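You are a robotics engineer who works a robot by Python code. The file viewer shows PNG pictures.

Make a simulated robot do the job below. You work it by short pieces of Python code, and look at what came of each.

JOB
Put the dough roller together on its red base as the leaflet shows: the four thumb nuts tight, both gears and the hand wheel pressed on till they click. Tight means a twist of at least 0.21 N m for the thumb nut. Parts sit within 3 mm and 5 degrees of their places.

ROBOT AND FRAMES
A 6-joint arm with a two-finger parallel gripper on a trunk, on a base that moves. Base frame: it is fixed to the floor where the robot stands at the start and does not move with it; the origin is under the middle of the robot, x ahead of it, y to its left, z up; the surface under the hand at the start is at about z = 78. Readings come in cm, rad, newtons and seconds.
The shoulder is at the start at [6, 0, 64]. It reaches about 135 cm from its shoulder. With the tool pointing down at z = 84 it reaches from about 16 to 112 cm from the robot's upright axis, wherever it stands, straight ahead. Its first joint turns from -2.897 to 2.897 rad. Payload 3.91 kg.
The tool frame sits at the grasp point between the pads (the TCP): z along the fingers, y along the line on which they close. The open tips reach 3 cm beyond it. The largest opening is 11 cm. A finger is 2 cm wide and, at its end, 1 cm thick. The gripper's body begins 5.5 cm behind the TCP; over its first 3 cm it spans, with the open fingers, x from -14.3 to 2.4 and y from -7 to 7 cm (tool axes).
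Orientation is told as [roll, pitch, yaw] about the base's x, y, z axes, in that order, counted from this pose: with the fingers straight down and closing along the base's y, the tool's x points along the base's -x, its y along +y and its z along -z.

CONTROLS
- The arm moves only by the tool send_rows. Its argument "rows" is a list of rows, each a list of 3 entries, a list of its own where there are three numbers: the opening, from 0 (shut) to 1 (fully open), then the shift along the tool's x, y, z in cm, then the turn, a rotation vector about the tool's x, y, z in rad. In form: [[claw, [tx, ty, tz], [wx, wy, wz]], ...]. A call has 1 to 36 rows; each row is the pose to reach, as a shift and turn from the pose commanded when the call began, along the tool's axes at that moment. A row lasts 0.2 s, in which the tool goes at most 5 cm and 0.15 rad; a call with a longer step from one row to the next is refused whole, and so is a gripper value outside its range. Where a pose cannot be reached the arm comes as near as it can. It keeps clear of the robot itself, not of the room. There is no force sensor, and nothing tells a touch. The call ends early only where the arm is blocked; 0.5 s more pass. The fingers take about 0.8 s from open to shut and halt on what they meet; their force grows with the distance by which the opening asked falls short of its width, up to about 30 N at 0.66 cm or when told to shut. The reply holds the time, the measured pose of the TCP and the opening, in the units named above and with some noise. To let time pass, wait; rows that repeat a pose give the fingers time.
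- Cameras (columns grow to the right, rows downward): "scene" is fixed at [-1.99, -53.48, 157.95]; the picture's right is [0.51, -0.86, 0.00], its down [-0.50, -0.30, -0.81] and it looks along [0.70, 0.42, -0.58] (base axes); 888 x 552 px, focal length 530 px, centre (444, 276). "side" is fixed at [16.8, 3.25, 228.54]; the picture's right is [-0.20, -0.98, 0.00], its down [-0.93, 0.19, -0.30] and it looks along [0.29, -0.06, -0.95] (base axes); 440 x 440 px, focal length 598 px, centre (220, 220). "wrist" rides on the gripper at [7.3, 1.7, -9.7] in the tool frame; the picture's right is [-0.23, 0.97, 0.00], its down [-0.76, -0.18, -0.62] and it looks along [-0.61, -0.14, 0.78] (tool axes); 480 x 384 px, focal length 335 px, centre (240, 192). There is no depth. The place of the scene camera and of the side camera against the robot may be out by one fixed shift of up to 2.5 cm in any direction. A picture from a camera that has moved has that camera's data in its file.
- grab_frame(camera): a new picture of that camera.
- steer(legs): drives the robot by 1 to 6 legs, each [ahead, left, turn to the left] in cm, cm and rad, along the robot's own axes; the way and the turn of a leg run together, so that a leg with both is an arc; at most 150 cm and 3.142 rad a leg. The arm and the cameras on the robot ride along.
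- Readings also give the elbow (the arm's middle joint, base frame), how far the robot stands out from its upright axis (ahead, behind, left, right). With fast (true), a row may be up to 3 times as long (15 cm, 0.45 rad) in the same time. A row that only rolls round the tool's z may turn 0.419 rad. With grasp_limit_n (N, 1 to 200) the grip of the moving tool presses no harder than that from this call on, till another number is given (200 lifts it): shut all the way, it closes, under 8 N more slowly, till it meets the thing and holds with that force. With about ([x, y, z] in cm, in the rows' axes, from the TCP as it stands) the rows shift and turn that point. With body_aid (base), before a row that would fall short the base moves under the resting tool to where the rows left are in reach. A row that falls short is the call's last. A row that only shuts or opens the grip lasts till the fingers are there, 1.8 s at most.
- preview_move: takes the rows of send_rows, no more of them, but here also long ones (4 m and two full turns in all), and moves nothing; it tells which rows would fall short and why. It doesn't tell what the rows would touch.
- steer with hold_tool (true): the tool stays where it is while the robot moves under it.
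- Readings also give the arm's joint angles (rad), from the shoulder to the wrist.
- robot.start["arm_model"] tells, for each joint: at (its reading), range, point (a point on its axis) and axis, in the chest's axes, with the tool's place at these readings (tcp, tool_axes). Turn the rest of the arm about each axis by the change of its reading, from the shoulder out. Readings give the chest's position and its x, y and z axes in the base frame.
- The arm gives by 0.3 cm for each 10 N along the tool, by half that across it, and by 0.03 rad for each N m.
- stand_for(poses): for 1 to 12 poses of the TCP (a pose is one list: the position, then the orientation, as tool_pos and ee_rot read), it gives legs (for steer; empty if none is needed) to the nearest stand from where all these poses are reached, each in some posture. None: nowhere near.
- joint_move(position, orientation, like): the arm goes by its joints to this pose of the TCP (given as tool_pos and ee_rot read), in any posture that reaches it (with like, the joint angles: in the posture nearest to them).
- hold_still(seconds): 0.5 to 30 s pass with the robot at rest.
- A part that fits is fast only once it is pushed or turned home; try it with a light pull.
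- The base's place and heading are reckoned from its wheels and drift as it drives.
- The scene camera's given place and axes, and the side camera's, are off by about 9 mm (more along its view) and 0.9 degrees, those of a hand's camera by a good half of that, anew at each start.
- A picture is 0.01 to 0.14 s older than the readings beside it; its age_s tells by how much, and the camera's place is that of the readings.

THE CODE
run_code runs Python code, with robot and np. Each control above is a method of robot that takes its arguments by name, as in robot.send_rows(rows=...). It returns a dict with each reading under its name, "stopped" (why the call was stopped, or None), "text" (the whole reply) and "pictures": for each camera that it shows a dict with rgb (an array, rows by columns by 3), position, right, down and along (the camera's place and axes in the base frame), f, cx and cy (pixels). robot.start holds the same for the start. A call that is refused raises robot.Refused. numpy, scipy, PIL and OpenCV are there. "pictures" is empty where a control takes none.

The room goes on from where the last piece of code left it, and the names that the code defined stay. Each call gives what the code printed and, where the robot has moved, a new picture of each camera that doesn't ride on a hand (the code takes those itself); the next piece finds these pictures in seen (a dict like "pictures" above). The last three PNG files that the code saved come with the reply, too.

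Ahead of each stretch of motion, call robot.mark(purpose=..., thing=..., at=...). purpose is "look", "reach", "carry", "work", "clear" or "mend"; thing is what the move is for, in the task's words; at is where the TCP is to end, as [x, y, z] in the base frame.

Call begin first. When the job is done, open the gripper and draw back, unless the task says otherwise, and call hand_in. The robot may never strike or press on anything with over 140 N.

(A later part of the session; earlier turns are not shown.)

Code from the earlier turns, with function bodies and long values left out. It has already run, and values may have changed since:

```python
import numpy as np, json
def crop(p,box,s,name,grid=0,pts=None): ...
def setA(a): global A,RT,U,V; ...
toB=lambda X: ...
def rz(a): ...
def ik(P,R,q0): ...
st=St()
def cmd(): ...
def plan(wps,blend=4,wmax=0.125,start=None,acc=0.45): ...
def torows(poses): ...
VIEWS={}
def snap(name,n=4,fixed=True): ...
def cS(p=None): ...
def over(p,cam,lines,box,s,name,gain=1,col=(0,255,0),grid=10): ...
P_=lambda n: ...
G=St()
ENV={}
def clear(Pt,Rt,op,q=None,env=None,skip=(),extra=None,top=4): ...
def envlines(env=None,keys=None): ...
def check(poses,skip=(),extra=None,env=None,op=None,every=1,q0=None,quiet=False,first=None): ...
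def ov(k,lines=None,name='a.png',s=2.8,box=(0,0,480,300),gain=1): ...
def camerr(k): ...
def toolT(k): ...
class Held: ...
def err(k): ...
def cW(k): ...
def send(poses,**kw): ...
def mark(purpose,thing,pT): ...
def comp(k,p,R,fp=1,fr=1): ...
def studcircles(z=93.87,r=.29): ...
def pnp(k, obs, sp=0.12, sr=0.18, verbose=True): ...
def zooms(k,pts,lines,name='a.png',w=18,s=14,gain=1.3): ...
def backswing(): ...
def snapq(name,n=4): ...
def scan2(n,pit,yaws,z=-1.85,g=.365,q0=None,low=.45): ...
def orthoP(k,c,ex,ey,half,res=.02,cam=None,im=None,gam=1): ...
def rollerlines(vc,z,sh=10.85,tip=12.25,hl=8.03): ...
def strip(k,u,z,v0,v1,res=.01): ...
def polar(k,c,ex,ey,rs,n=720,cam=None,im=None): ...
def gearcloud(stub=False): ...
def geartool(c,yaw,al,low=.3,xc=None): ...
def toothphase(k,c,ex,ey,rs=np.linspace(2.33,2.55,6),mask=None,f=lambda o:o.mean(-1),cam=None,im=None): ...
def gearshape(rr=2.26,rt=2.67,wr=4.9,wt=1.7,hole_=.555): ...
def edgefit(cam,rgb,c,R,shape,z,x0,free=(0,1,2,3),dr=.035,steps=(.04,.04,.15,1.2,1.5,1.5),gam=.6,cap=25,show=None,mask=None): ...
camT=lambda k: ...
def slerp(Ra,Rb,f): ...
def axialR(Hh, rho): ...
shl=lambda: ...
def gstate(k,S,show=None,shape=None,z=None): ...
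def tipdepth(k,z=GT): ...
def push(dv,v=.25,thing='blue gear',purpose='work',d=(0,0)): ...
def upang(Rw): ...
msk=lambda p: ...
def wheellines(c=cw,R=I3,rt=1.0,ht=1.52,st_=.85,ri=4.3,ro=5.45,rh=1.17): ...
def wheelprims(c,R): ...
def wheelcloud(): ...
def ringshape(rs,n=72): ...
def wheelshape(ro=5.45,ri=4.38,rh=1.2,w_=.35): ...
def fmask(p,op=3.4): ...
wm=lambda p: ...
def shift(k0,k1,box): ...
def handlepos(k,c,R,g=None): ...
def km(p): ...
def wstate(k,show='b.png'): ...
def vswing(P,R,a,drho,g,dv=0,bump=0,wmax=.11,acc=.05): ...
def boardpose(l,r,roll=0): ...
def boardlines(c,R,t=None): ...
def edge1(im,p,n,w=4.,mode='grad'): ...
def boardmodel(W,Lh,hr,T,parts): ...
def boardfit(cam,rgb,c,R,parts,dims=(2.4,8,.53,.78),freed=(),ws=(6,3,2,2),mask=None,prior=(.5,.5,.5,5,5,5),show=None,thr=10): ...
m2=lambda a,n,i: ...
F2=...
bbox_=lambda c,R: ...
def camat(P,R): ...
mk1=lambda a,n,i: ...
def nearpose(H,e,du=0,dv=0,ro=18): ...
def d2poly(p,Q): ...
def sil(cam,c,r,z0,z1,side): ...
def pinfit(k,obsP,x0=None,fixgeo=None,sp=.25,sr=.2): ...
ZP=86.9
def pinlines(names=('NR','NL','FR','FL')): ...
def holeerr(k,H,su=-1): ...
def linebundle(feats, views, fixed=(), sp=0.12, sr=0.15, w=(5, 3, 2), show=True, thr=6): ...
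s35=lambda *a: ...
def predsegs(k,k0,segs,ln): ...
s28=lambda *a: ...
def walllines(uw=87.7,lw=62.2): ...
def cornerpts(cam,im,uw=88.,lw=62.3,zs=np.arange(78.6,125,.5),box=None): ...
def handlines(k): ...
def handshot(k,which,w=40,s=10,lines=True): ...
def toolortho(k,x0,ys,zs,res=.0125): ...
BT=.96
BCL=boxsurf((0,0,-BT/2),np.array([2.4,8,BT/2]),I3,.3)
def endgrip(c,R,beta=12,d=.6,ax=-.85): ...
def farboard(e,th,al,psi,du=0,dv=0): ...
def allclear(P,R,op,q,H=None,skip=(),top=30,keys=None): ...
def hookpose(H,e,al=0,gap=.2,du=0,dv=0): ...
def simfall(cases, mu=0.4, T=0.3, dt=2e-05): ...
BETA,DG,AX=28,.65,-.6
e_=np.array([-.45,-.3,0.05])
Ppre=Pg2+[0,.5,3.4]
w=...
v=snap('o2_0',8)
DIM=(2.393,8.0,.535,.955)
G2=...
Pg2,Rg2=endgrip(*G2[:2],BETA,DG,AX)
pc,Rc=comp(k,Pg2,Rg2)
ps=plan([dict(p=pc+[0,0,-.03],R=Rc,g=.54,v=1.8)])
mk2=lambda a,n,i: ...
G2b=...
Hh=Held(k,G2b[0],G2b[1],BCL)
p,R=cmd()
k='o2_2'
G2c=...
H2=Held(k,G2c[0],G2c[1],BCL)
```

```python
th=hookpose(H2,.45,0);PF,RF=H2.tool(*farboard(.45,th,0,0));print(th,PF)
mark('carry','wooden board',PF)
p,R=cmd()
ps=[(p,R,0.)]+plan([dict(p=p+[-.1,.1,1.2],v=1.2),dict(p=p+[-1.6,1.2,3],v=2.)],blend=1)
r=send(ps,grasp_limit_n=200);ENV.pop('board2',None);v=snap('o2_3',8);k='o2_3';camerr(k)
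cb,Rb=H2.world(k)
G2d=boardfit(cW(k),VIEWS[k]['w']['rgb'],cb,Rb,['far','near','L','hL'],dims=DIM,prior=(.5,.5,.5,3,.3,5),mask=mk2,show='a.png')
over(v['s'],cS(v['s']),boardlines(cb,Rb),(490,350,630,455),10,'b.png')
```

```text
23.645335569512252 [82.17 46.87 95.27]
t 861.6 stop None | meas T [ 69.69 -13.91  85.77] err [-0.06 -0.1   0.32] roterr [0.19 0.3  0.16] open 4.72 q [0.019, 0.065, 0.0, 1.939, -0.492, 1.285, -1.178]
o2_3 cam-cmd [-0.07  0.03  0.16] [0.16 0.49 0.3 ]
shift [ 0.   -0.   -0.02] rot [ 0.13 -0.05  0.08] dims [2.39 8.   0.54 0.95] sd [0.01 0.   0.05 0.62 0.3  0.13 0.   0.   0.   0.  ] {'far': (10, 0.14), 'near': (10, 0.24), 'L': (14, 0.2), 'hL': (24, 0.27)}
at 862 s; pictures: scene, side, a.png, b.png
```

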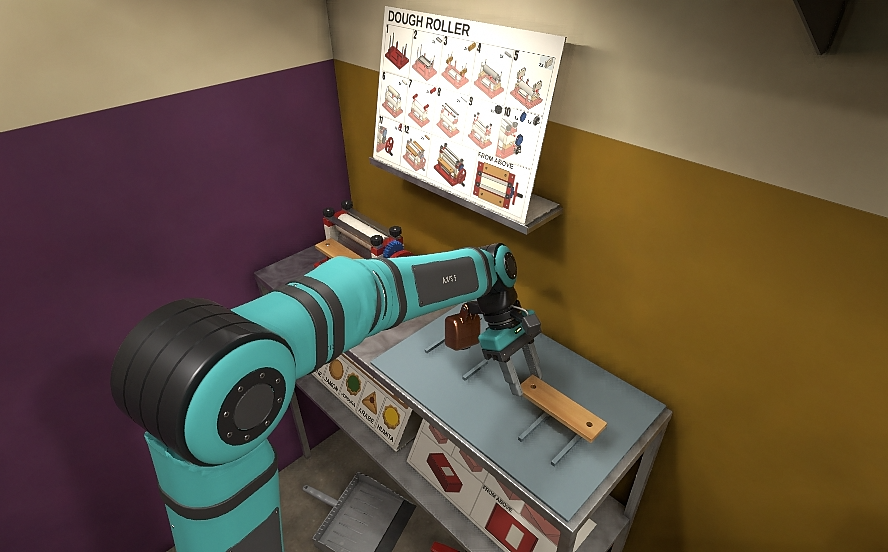

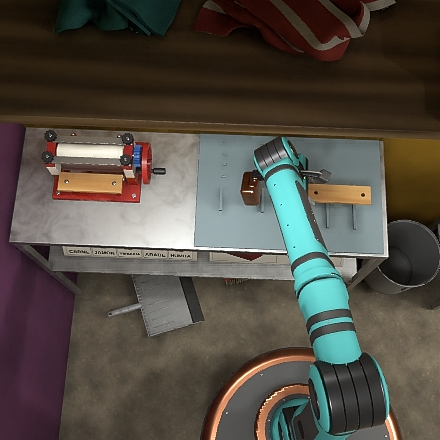

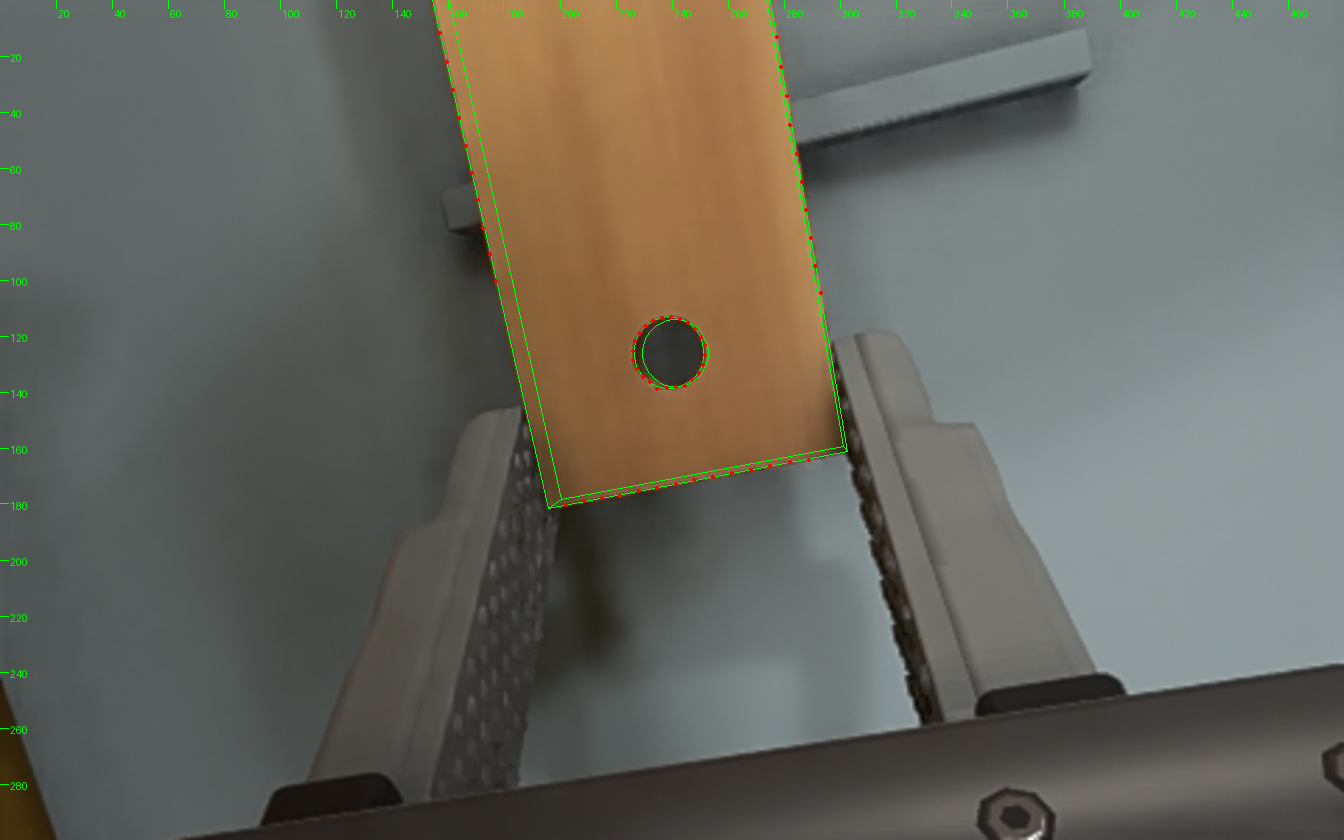

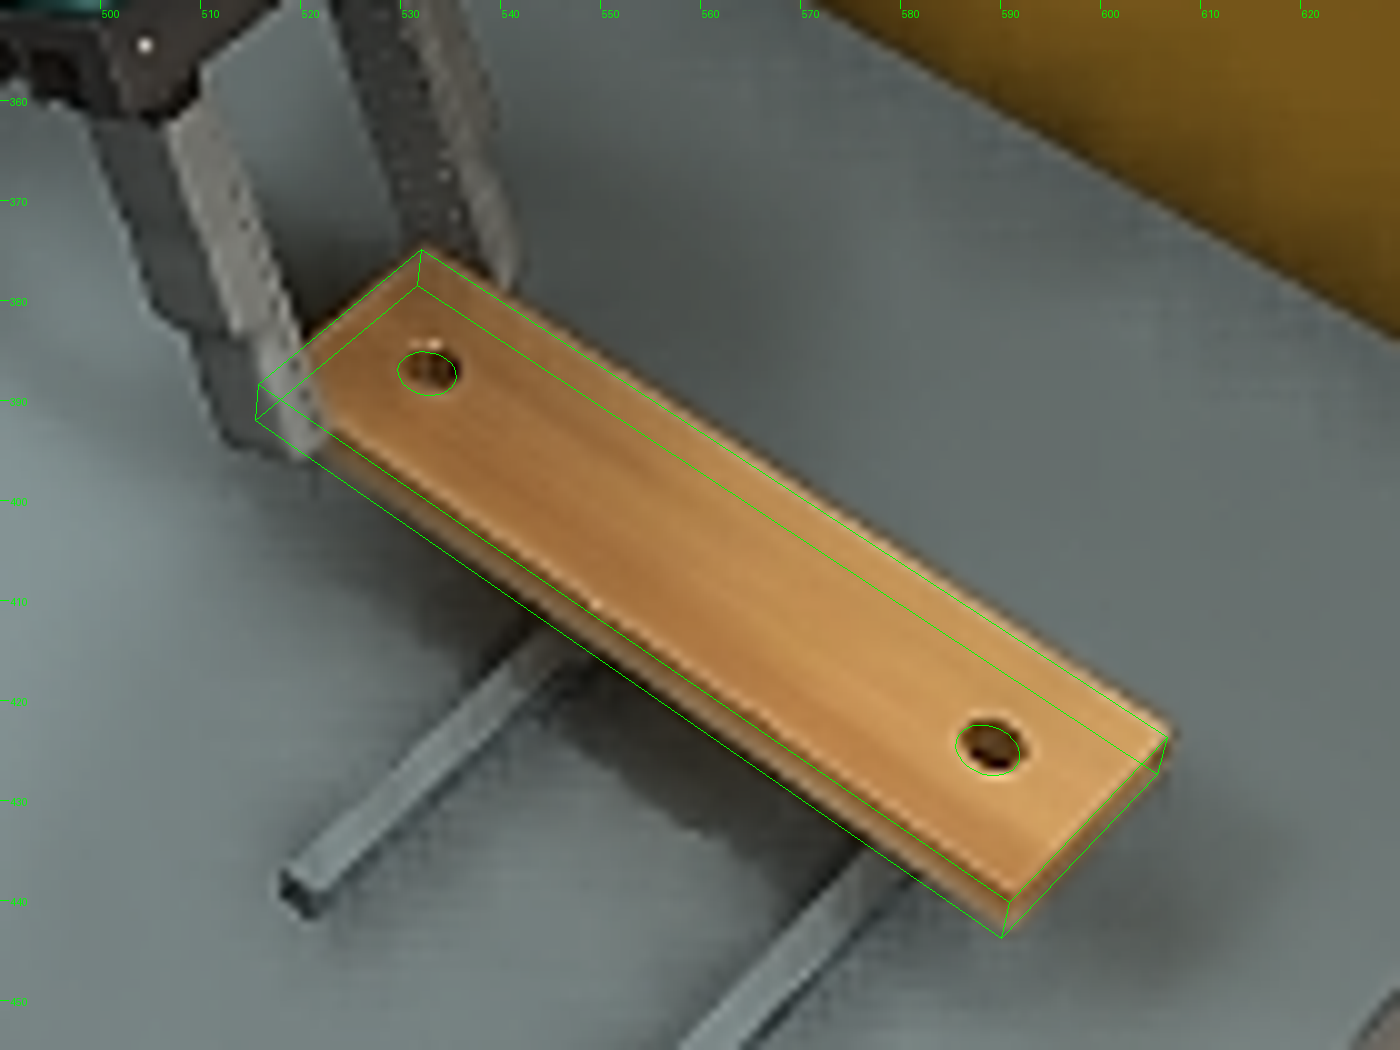

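```python
H2=Held(k,G2d[0],G2c[1]*0+H2.world(k)[1]@rz(.05),BCL)
print(H2.c+H2.R[:,1]*8)
th=hookpose(H2,.45,0)
def FP(e,al,du=0,dv=0,t=None): return H2.tool(*farboard(e,th if t is None else t,al,0,du,dv))
PL,RL=FP(-1.2,4,.35,.3)
P3,R3=FP(-5,9,.6,.4);P2,R2=FP(-9.8,14,.6,.4);P1,R1=FP(-10,14,-12,.2);P0,R0_=FP(-8,10,-17,-22,t=18)
p,R=cmd()
w=[dict(p=np.array([64.5,-4,91.]),R=slerp(R,R0_,.25)),dict(p=P0,R=R0_),dict(p=P1,R=R1),dict(p=P2,R=R2,v=3.),dict(p=P3,R=R3,v=2.),dict(p=PL,R=RL,v=1.3)]
ps=plan(w,blend=2.2);print([x['p'].round(1) for x in w])
q=check(ps,extra=H2.cloud,op=4.75)
print(allclear(PL,RL,4.75,q,H2))
for i in range(len(ps)-16,len(ps)): print(i,ps[i][0].round(1),end=' ')
```

```text
[-0.57 -0.02  2.31]
[array([64.5, -4. , 91. ]), array([ 64.6,  25.7, 102.5]), array([ 69.4,  47.1, 105.6]), array([ 82. ,  47.3, 105.4]), array([ 82.3,  47.3, 100.7]), array([82.3, 47.2, 96.9])]
27 rows; q end [-30.  41.   0.  42.  -6.  97. -46.] max step [3. 4. 0. 6. 2. 2. 2.] 
   [(0.58, 'lwall', 'copper', 20), (0.74, 'whiteR', 'held', 26), (0.76, 'tieF', 'held', 26), (0.78, 'pins', 'held', 26), (0.81, 'wall', 'body', 26), (0.85, 'shelf', 'cam', 26), (0.89, 'redR', 'held', 24), (0.95, 'nutFL', 'tip', 26), (1.18, 'nutFR', 'held', 23)]
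[(0.74, 'whiteR', 'held'), (0.76, 'tieF', 'held'), (0.78, 'pins', 'held'), (0.81, 'wall', 'body'), (0.85, 'shelf', 'cam'), (0.95, 'nutFL', 'tip'), (1.03, 'lwall', 'copper'), (2.69, 'leaflet', 'cam')]
11 [ 64.7  25.7 102.3] 12 [ 65.5  29.6 103. ] 13 [ 66.4  33.6 103.6] 14 [ 67.2  37.5 104.2] 15 [ 68.1  41.4 104.8] 16 [ 69.   45.4 105.4] 17 [ 71.5  47.1 105.6] 18 [ 74.5  47.2 105.5] 19 [ 77.4  47.2 105.5] 20 [ 80.3  47.3 105.4] 21 [ 82.   47.3 104. ] 22 [ 82.2  47.3 102.1] 23 [ 82.2  47.3 100.4] 24 [82.3 47.2 99. ] 25 [82.3 47.2 97.7] 26 [82.3 47.2 96.9]
at 862 s; pictures: none, as the robot has not moved
```

```python
def rowclear(ps,H,keys=('lwall','shelf','leaflet','wall'),i0=0,op=4.75):
    q=st.q.copy()
    for i,(p_,R_,g) in enumerate(ps):
        q,er=ik(toB(p_),RT@R_,q)
        if i<i0: continue
        c=clear(p_,R_,op,q,extra=None if H is None else H.cloud,top=30);print(i,p_.round(1),np.degrees(q[3]).round(),{k:(d,n) for d,k,n in c if (k in keys and d<3) or d<1.3})
PL,RL=FP(-1.2,4,.35,.25)
P3,R3=FP(-5,13,.7,.4,th+1.5);P2,R2=FP(-9.9,19,.8,.4,th+3);P1,R1=FP(-10,19,-11,.0,th+3);P0,R0_=FP(-8,13,-16.5,-22,t=20)
w=[dict(p=np.array([64.5,-4,91.]),R=slerp(R,R0_,.25)),dict(p=P0,R=R0_),dict(p=P1,R=R1),dict(p=P2,R=R2,v=3.),dict(p=P3,R=R3,v=2.),dict(p=PL,R=RL,v=1.3)]
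ps=plan(w,blend=2.2);q=check(ps,extra=H2.cloud,op=4.75);rowclear(ps,H2,i0=15)
pv=robot.preview_move(rows=torows(ps));print(pv['text'] if isinstance(pv,dict) else pv)
```

```text
27 rows; q end [-30.  41.   0.  42.  -6.  97. -46.] max step [3. 4. 0. 6. 2. 2. 3.] 
   [(0.71, 'shelf', 'cam', 24), (0.71, 'whiteR', 'held', 26), (0.76, 'tieF', 'held', 26), (0.8, 'pins', 'held', 26), (0.81, 'wall', 'body', 26), (0.9, 'redR', 'held', 24), (0.98, 'lwall', 'copper', 22), (0.99, 'nutFL', 'tip', 26), (1.31, 'nutFR', 'held', 22)]
15 [ 68.9  41.5 105.4] 67.0 {}
16 [ 70.   45.4 106. ] 61.0 {'lwall': (2.57, 'copper')}
17 [ 72.8  46.6 106.2] 55.0 {'lwall': (1.38, 'copper')}
18 [ 75.7  46.7 106.1] 51.0 {'lwall': (1.28, 'copper')}
19 [ 78.6  46.8 106.1] 46.0 {'lwall': (1.18, 'copper')}
20 [ 81.3  46.9 105.6] 41.0 {'lwall': (1.08, 'copper'), 'wall': (2.91, 'tip'), 'leaflet': (2.94, 'cam')}
21 [ 82.   47.  103.7] 41.0 {'lwall': (1.01, 'copper'), 'leaflet': (1.94, 'cam'), 'wall': (2.08, 'body'), 'shelf': (2.86, 'cam')}
22 [ 82.1  47.  101.8] 42.0 {'lwall': (0.98, 'copper'), 'tieF': (1.03, 'held'), 'leaflet': (1.46, 'cam'), 'wall': (1.79, 'body'), 'shelf': (1.91, 'cam')}
23 [ 82.2  47.1 100.2] 43.0 {'tieF': (0.94, 'held'), 'lwall': (0.99, 'copper'), 'redR': (1.02, 'held'), 'shelf': (1.16, 'cam'), 'leaflet': (1.45, 'cam'), 'wall': (1.49, 'body')}
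24 [82.2 47.1 98.9] 42.0 {'shelf': (0.71, 'cam'), 'tieF': (0.87, 'held'), 'whiteR': (0.89, 'held'), 'redR': (0.9, 'held'), 'lwall': (1.02, 'copper'), 'wall': (1.21, 'body'), 'leaflet': (1.59, 'cam')}
25 [82.3 47.1 97.6] 42.0 {'shelf': (0.76, 'cam'), 'whiteR': (0.77, 'held'), 'tieF': (0.8, 'held'), 'wall': (0.94, 'body'), 'lwall': (1.06, 'copper'), 'nutFL': (1.21, 'tip'), 'leaflet': (2.2, 'cam')}
26 [82.3 47.1 96.9] 42.0 {'whiteR': (0.71, 'held'), 'tieF': (0.76, 'held'), 'pins': (0.8, 'held'), 'shelf': (0.8, 'cam'), 'wall': (0.81, 'body'), 'nutFL': (0.99, 'tip'), 'lwall': (1.08, 'copper'), 'leaflet': (2.66, 'cam')}
every row is in reach
at 862 s; pictures: scene, side
```

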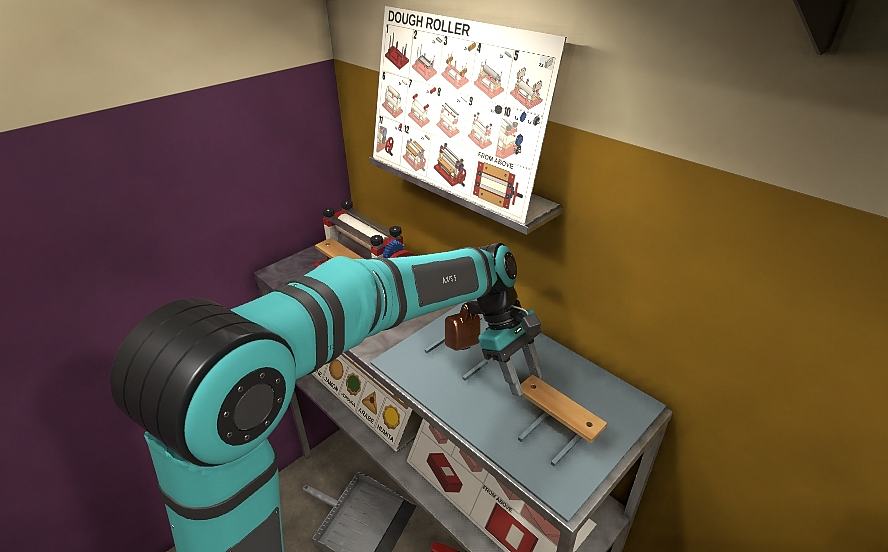

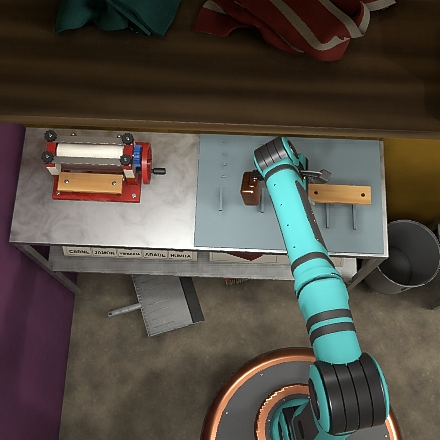

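```python
e_=np.array([-.35,-.1,0.])
P2,R2=FP(-9.3,19,.8,.4,th+3)
w=[dict(p=np.array([64.5,-4,91.]),R=slerp(R,R0_,.25)),dict(p=P0,R=R0_),dict(p=P1+[0,-.3,0],R=R1),dict(p=P2-e_+[-2,-.05,.6],R=R2,v=3.),dict(p=P2-e_,v=1.5)]
ps=plan(w,blend=2.6);q=check(ps,extra=H2.cloud,op=4.75)
r=send(ps);v=snap('o2_4',10);k='o2_4';camerr(k)
cb,Rb=H2.world(k)
G=G;Gf=boardfit(cW(k),v['w']['rgb'],cb,Rb,['far','near','L','hL'],dims=DIM,prior=(.5,.5,.5,3,.3,5),mask=mk2)
ov(k,pinlines()+studcircles(93.8,.29)+envlines(keys=['tieF','tieN','boardN','plate']),'a.png',gain=1.4)
over(v['s'],cS(v['s']),boardlines(cb,Rb)+handlines(k)+envlines(keys=['shelf']),(310,110,450,270),7,'b.png',1.3)
```

```text
22 rows; q end [-32.  38.   0.  39. -14.  92. -39.] max step [3. 4. 0. 6. 2. 2. 3.] 
   [(0.97, 'lwall', 'copper', 21), (1.86, 'nutNR', 'held', 17), (1.91, 'nutFR', 'held', 20), (1.93, 'wall', 'tip', 21), (2.04, 'studs', 'held', 17), (2.42, 'leaflet', 'cam', 21), (2.74, 'rails', 'held', 0), (2.99, 'tieF', 'held', 20), (3.14, 'whiteB', 'held', 18)]
t 867.0 stop None | meas T [ 82.1   47.07 105.45] err [-0.16  0.09 -0.02] roterr [-0.06  0.13 -0.08] open 4.72 q [-0.555, 0.641, 0.0, 0.7, -0.237, 1.614, -0.675]
o2_4 cam-cmd [-0.22  0.31 -0.1 ] [-0.1   0.2   0.18]
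shift [0.02 0.01 0.  ] rot [-0.05 -0.06  0.22] dims [2.39 8.   0.54 0.95] sd [0.01 0.   0.05 0.64 0.3  0.13 0.   0.   0.   0.  ] {'far': (10, 0.18), 'near': (10, 0.08), 'L': (14, 0.14), 'hL': (24, 0.23)}
at 867 s; pictures: scene, side, a.png, b.png
```

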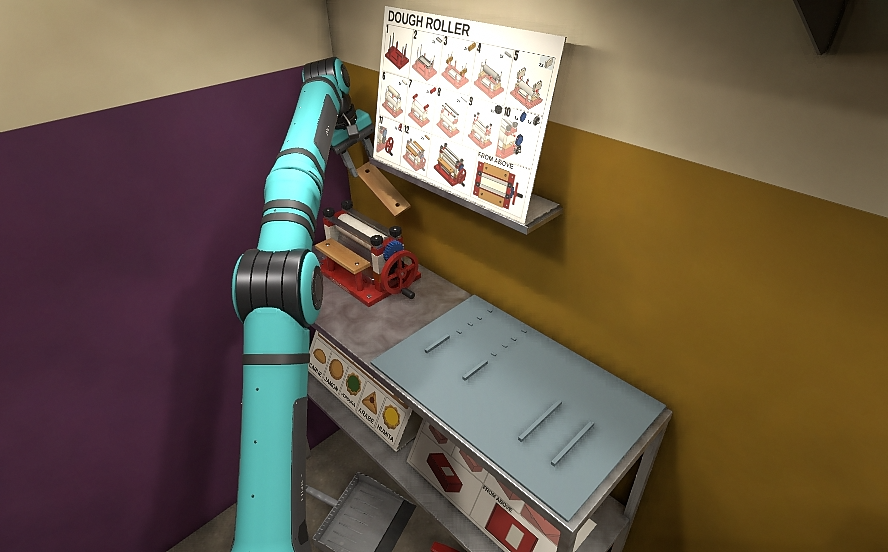

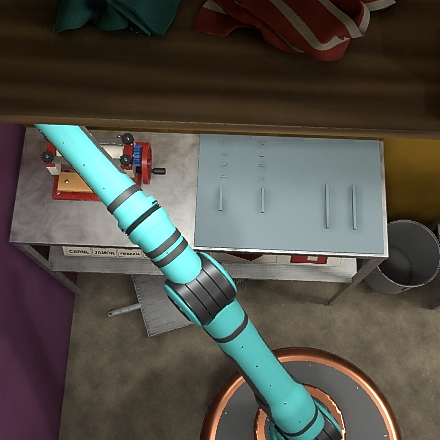

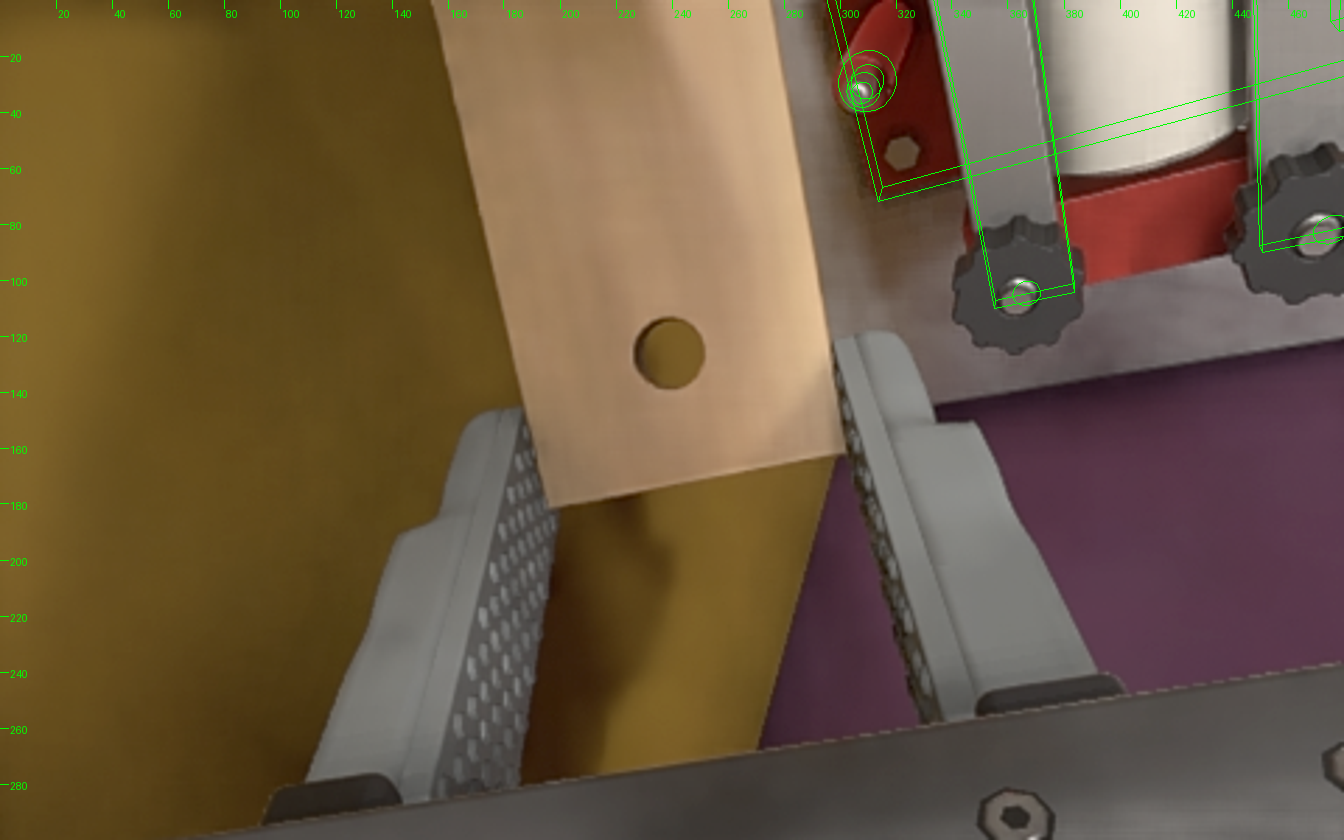

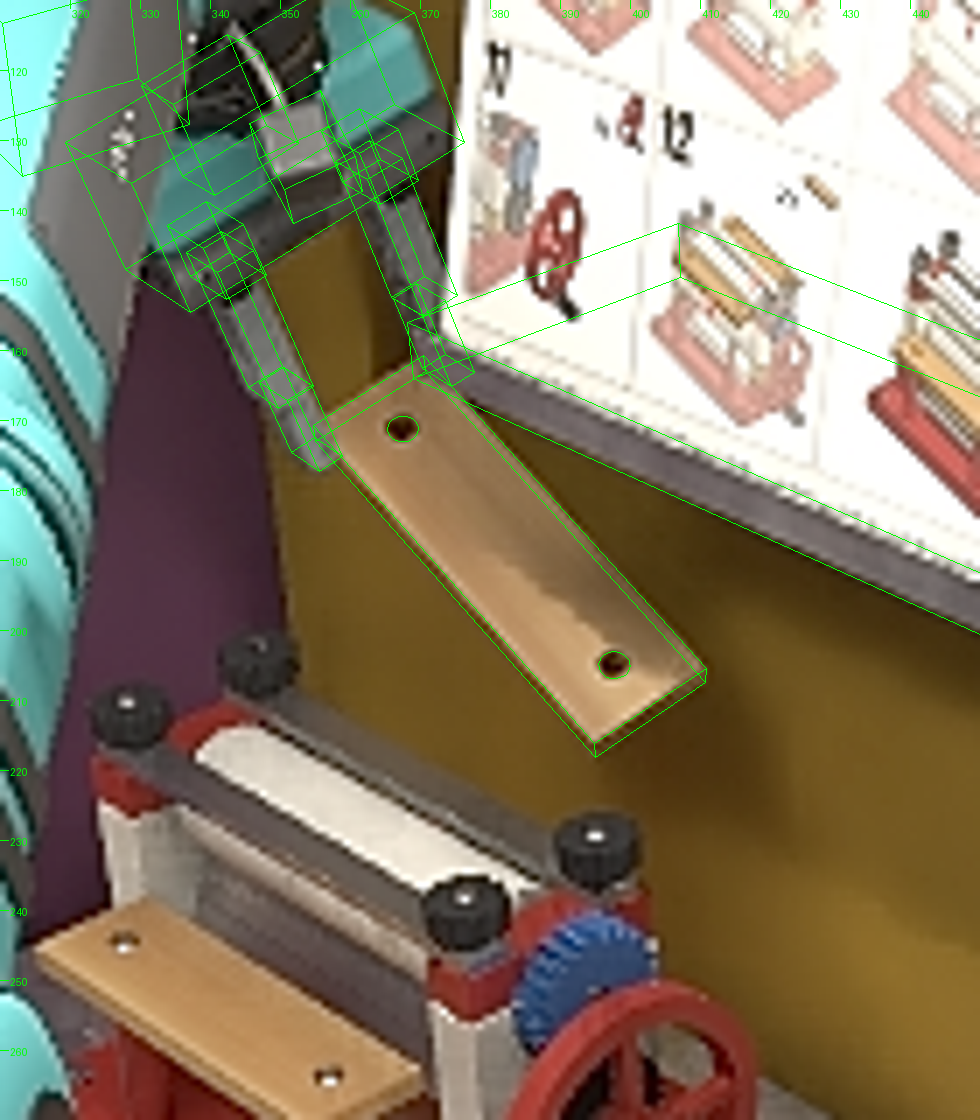

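```python
zooms(k,[P_('stFL'),P_('stNL'),np.r_[P_('pFL')[:2],ZP],P_('sFL')],[],'a.png',w=14,s=18,gain=1.3)
```

```text
[78.43 50.29 93.78] [366.05 104.41] (352, 90)
[72.83 50.31 93.78] [474.68  81.77] (460, 67)
[82.22 46.78 86.9 ] [307.51  32.73] (293, 18)
[82.64 50.79 79.59] [324.    53.01] (309, 39)
at 867 s; pictures: a.png
```

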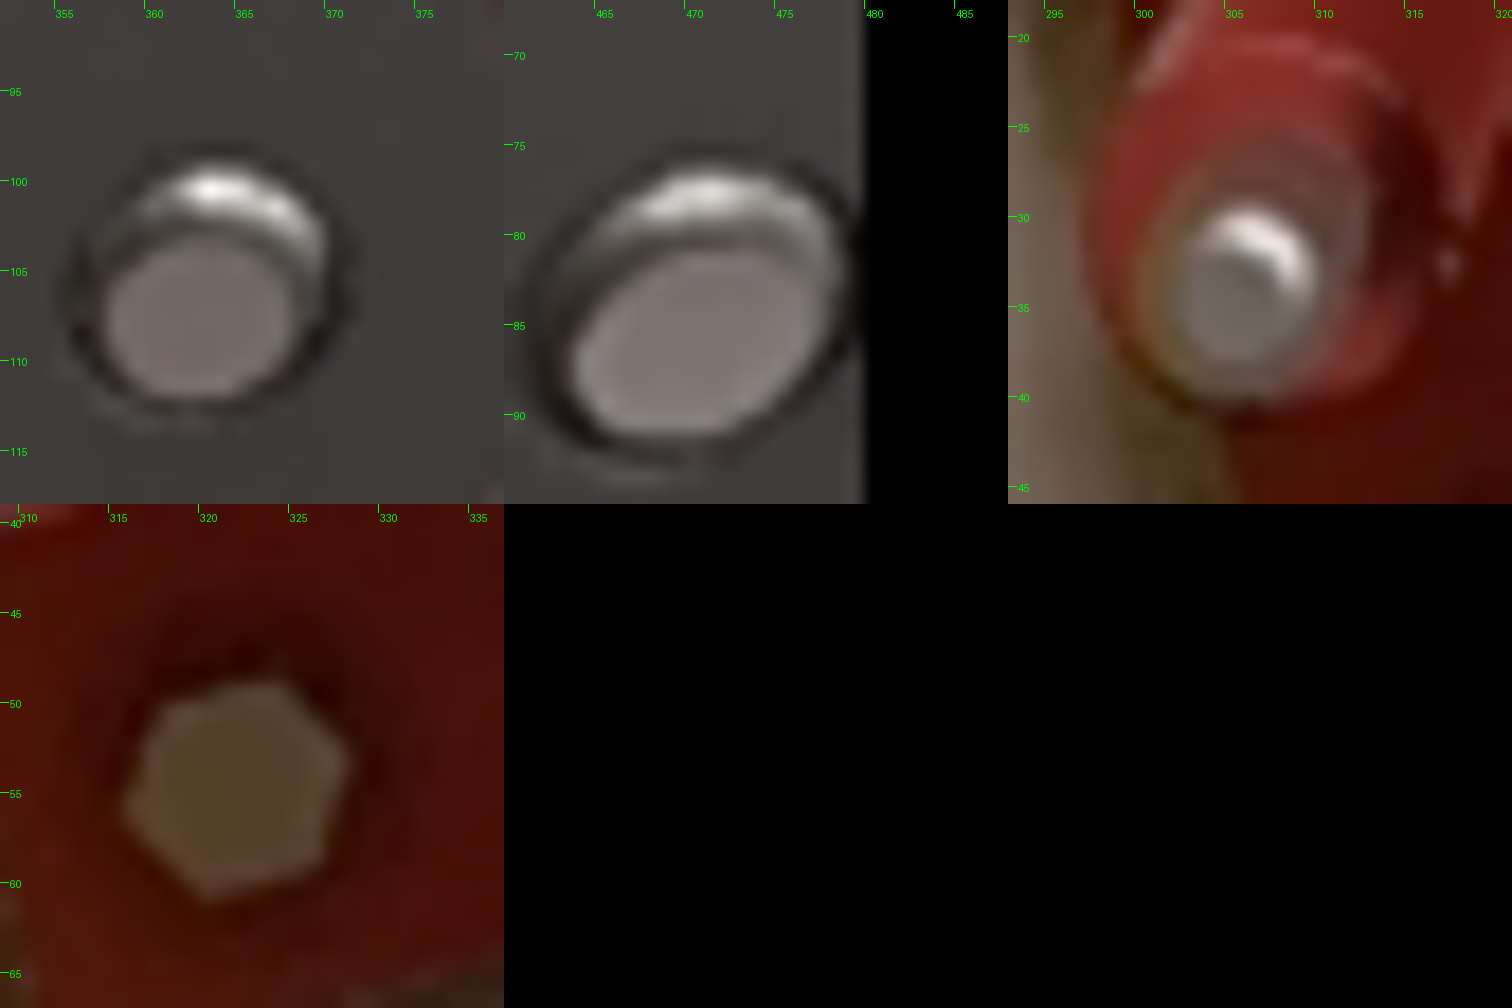

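```python
pnp(k,{'stFL':(363.0,107.5),'stNL':(470.6,86.0),tuple(np.r_[P_('pFL')[:2],ZP]):(305.3,35.0),'sFL':(322.1,55.2)},sp=.15,sr=.16);camerr(k)
ov(k,pinlines()+studcircles(93.8,.29)+envlines(keys=['tieF','tieN','boardN','plate'])+walllines(88.42,63.04),'a.png',gain=1.4)
PINR=np.array([82.195,34.80,ZP]);PINL=np.array([82.215,46.80,ZP])
def holeerr2(k,H):
    c,R=H.world(k);o=[c+R@[0,6*s,-BT]-p_ for s,p_ in((-1,PINR),(1,PINL))];P,Rt=toolT(k)
    tip=min((P+Rt@[x,y,3])[2] for x in(-1,1) for y in(2.4,3.4))
    print('hole - pin top: right',o[0].round(3),'left',o[1].round(3),'pitch',np.degrees(np.arcsin(R[2,1])).round(2),'roll',np.degrees(np.arcsin(R[2,0])).round(2),'inner tip z',tip.round(2));return o
holeerr2(k,H2)
e4,Re4=err(k)
PL,RL=FP(-1.0,4,.35,.25);P3,R3=FP(-5,13,.7,.4,th+1.5)
w=[dict(p=P3,R=R3,v=2.),dict(p=PL,R=RL,v=1.2)]
pt=plan(w,blend=2.2,start=(*toolT(k),0.));rowclear(pt,H2)
```

```text
pnp [ 0.13 -0.16 -0.08  0.01  0.09 -0.08] res [ 0.   0.   0.1 -0.4 -0.   0.5  0.  -0.1]
o2_4 cam-cmd [-0.4   0.2  -0.19] [-0.13  0.23  0.29]
hole - pin top: right [0.78 0.7  9.14] left [ 0.72 -0.55 14.47] pitch 26.41 roll 16.73 inner tip z 101.43
0 [ 81.9  47.2 104.5] 41.0 {'lwall': (0.81, 'copper'), 'wall': (2.32, 'body'), 'leaflet': (2.44, 'cam')}
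1 [ 82.   47.1 102.6] 42.0 {'lwall': (0.88, 'copper'), 'tieF': (1.25, 'held'), 'leaflet': (1.75, 'cam'), 'wall': (1.98, 'body'), 'shelf': (2.37, 'cam')}
2 [ 82.1  47.1 101. ] 42.0 {'lwall': (0.94, 'copper'), 'tieF': (0.98, 'held'), 'redR': (1.1, 'held'), 'leaflet': (1.45, 'cam'), 'shelf': (1.54, 'cam'), 'wall': (1.67, 'body')}
3 [82.2 47.1 99.6] 43.0 {'shelf': (0.9, 'cam'), 'tieF': (0.92, 'held'), 'redR': (0.98, 'held'), 'lwall': (0.99, 'copper'), 'whiteR': (1.15, 'held'), 'wall': (1.39, 'body'), 'leaflet': (1.47, 'cam')}
4 [82.2 47.1 98.5] 43.0 {'shelf': (0.72, 'cam'), 'tieF': (0.85, 'held'), 'whiteR': (0.87, 'held'), 'redR': (0.95, 'held'), 'lwall': (1.03, 'copper'), 'wall': (1.15, 'body'), 'leaflet': (1.7, 'cam')}
5 [82.3 47.1 97.4] 42.0 {'whiteR': (0.76, 'held'), 'shelf': (0.77, 'cam'), 'tieF': (0.79, 'held'), 'wall': (0.93, 'body'), 'lwall': (1.06, 'copper'), 'nutFL': (1.09, 'tip'), 'pins': (1.13, 'held'), 'leaflet': (2.34, 'cam')}
6 [82.3 47.1 96.7] 42.0 {'pins': (0.62, 'held'), 'whiteR': (0.71, 'held'), 'tieF': (0.76, 'held'), 'shelf': (0.8, 'cam'), 'wall': (0.81, 'body'), 'nutFL': (0.98, 'tip'), 'lwall': (1.08, 'copper'), 'leaflet': (2.79, 'forearm')}
at 867 s; pictures: a.png
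```

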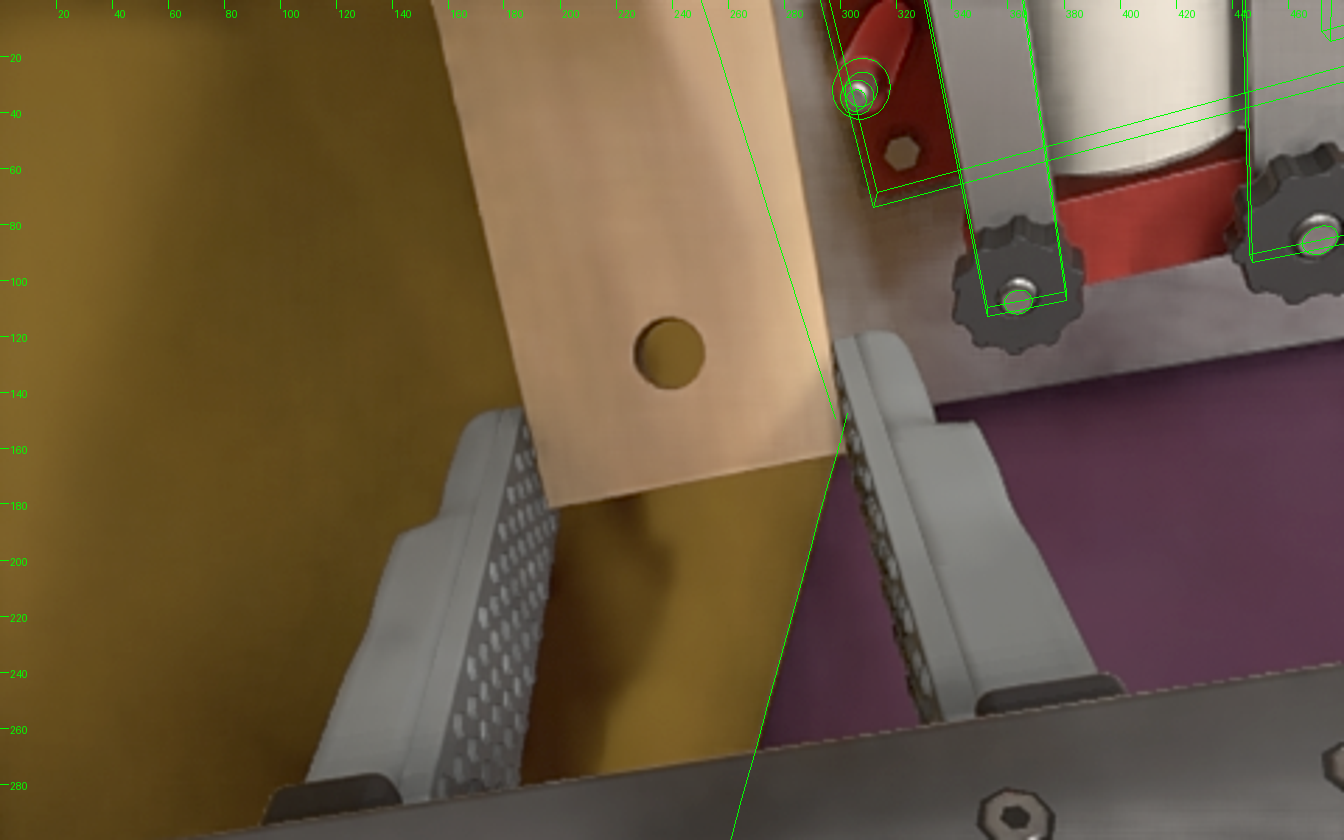

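```python
e_=np.array([-.35,.1,-.05]);Rcorr=Re4.T
w=[dict(p=P3-e_,R=Rcorr@R3,v=2.),dict(p=PL-e_,R=Rcorr@RL,v=1.2)]
ps=plan(w,blend=2.2)
r=send(ps);v=snap('o2_5',12);k='o2_5';camerr(k);holeerr2(k,H2)
cb,Rb=H2.world(k)
Gf=boardfit(cW(k),v['w']['rgb'],cb,Rb,['far','near','L','hL'],dims=DIM,prior=(.5,.5,.5,3,.3,5),mask=mk2)
ov(k,pinlines()+studcircles(93.8,.29)+envlines(keys=['tieF','tieN'])+walllines(88.42,63.04)[:1],'a.png',gain=1.4)
over(v['s'],cS(v['s']),boardlines(cb,Rb)+pinlines(('FR','FL')),(310,140,450,280),8,'b.png',1.3)
```

```text
t 868.9 stop None | meas T [82.47 46.99 96.79] err [-0.17 -0.04  0.03] roterr [ 0.01  0.13 -0.25] open 4.72 q [-0.522, 0.698, 0.0, 0.745, -0.101, 1.693, -0.803]
o2_5 cam-cmd [-0.21  0.18 -0.03] [-0.03  0.09  0.05]
hole - pin top: right [0.47 0.36 1.  ] left [ 0.48 -0.64  5.81] pitch 23.65 roll 3.81 inner tip z 93.44
shift [-0.02  0.01  0.12] rot [-0.87 -0.07 -0.05] dims [2.39 8.   0.54 0.95] sd [0.01 0.01 0.05 0.6  0.31 0.12 0.   0.   0.   0.  ] {'far': (10, 0.11), 'near': (10, 0.08), 'L': (14, 0.23), 'hL': (24, 0.19)}
at 869 s; pictures: scene, side, a.png, b.png
```

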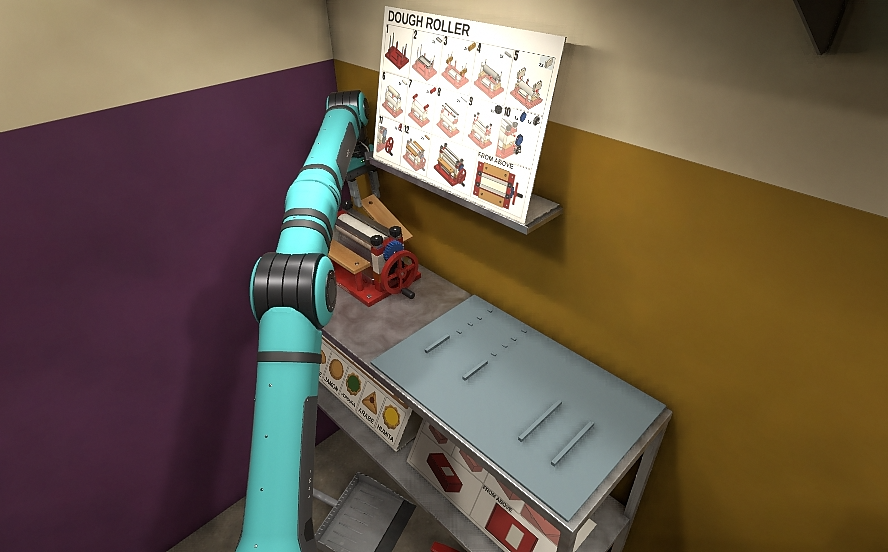

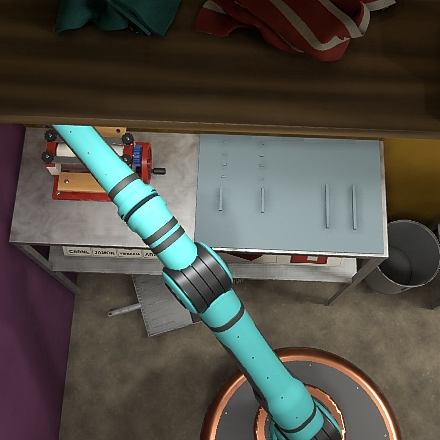

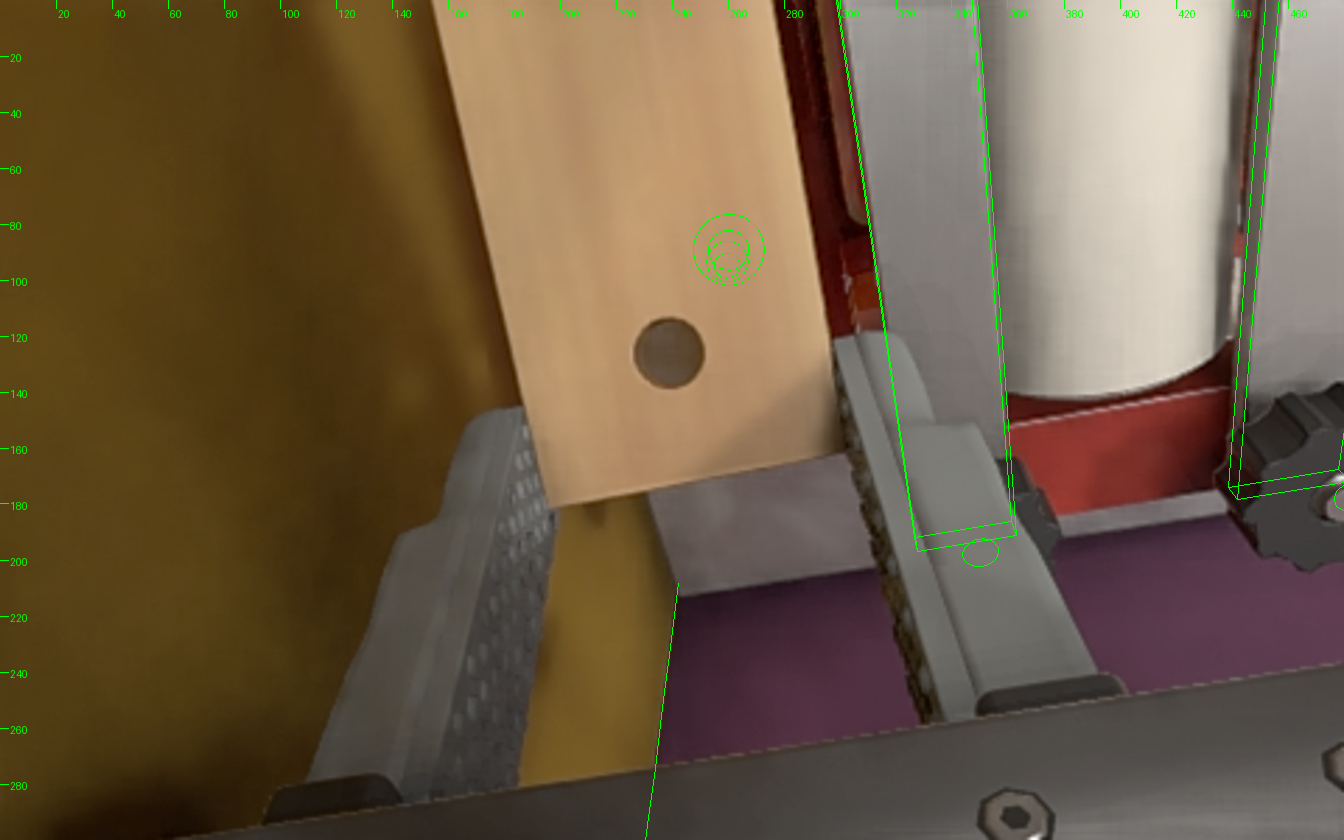

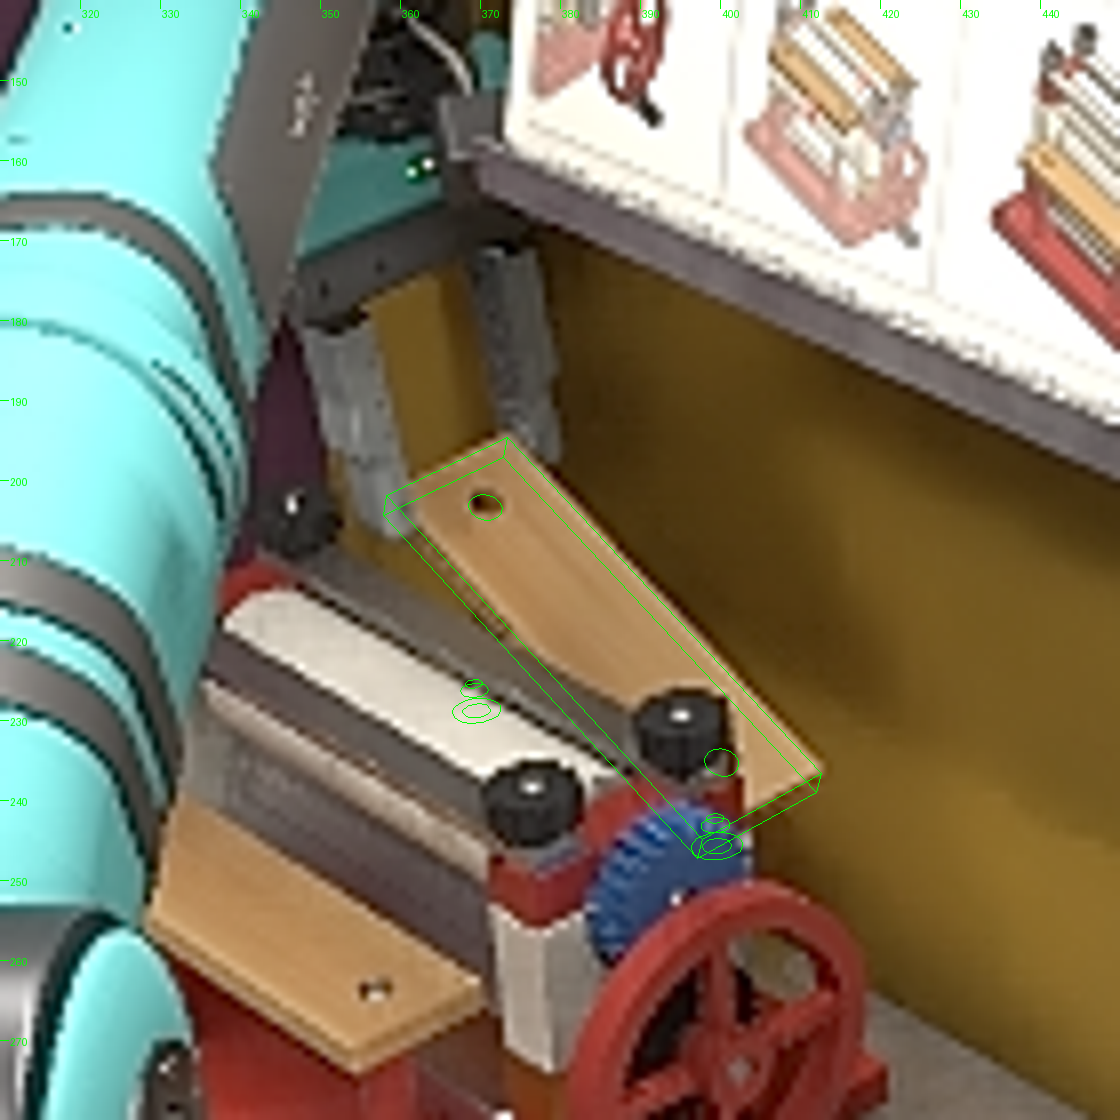

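```python
over(VIEWS['o2_4']['w'],cW('o2_4'),[],(240,0,480,280),5,'a.png',1.6,grid=10)
over(VIEWS['o2_5']['w'],cW('o2_5'),[],(220,0,480,280),5,'b.png',1.6,grid=10)
```

```text
at 869 s; pictures: a.png, b.png
```

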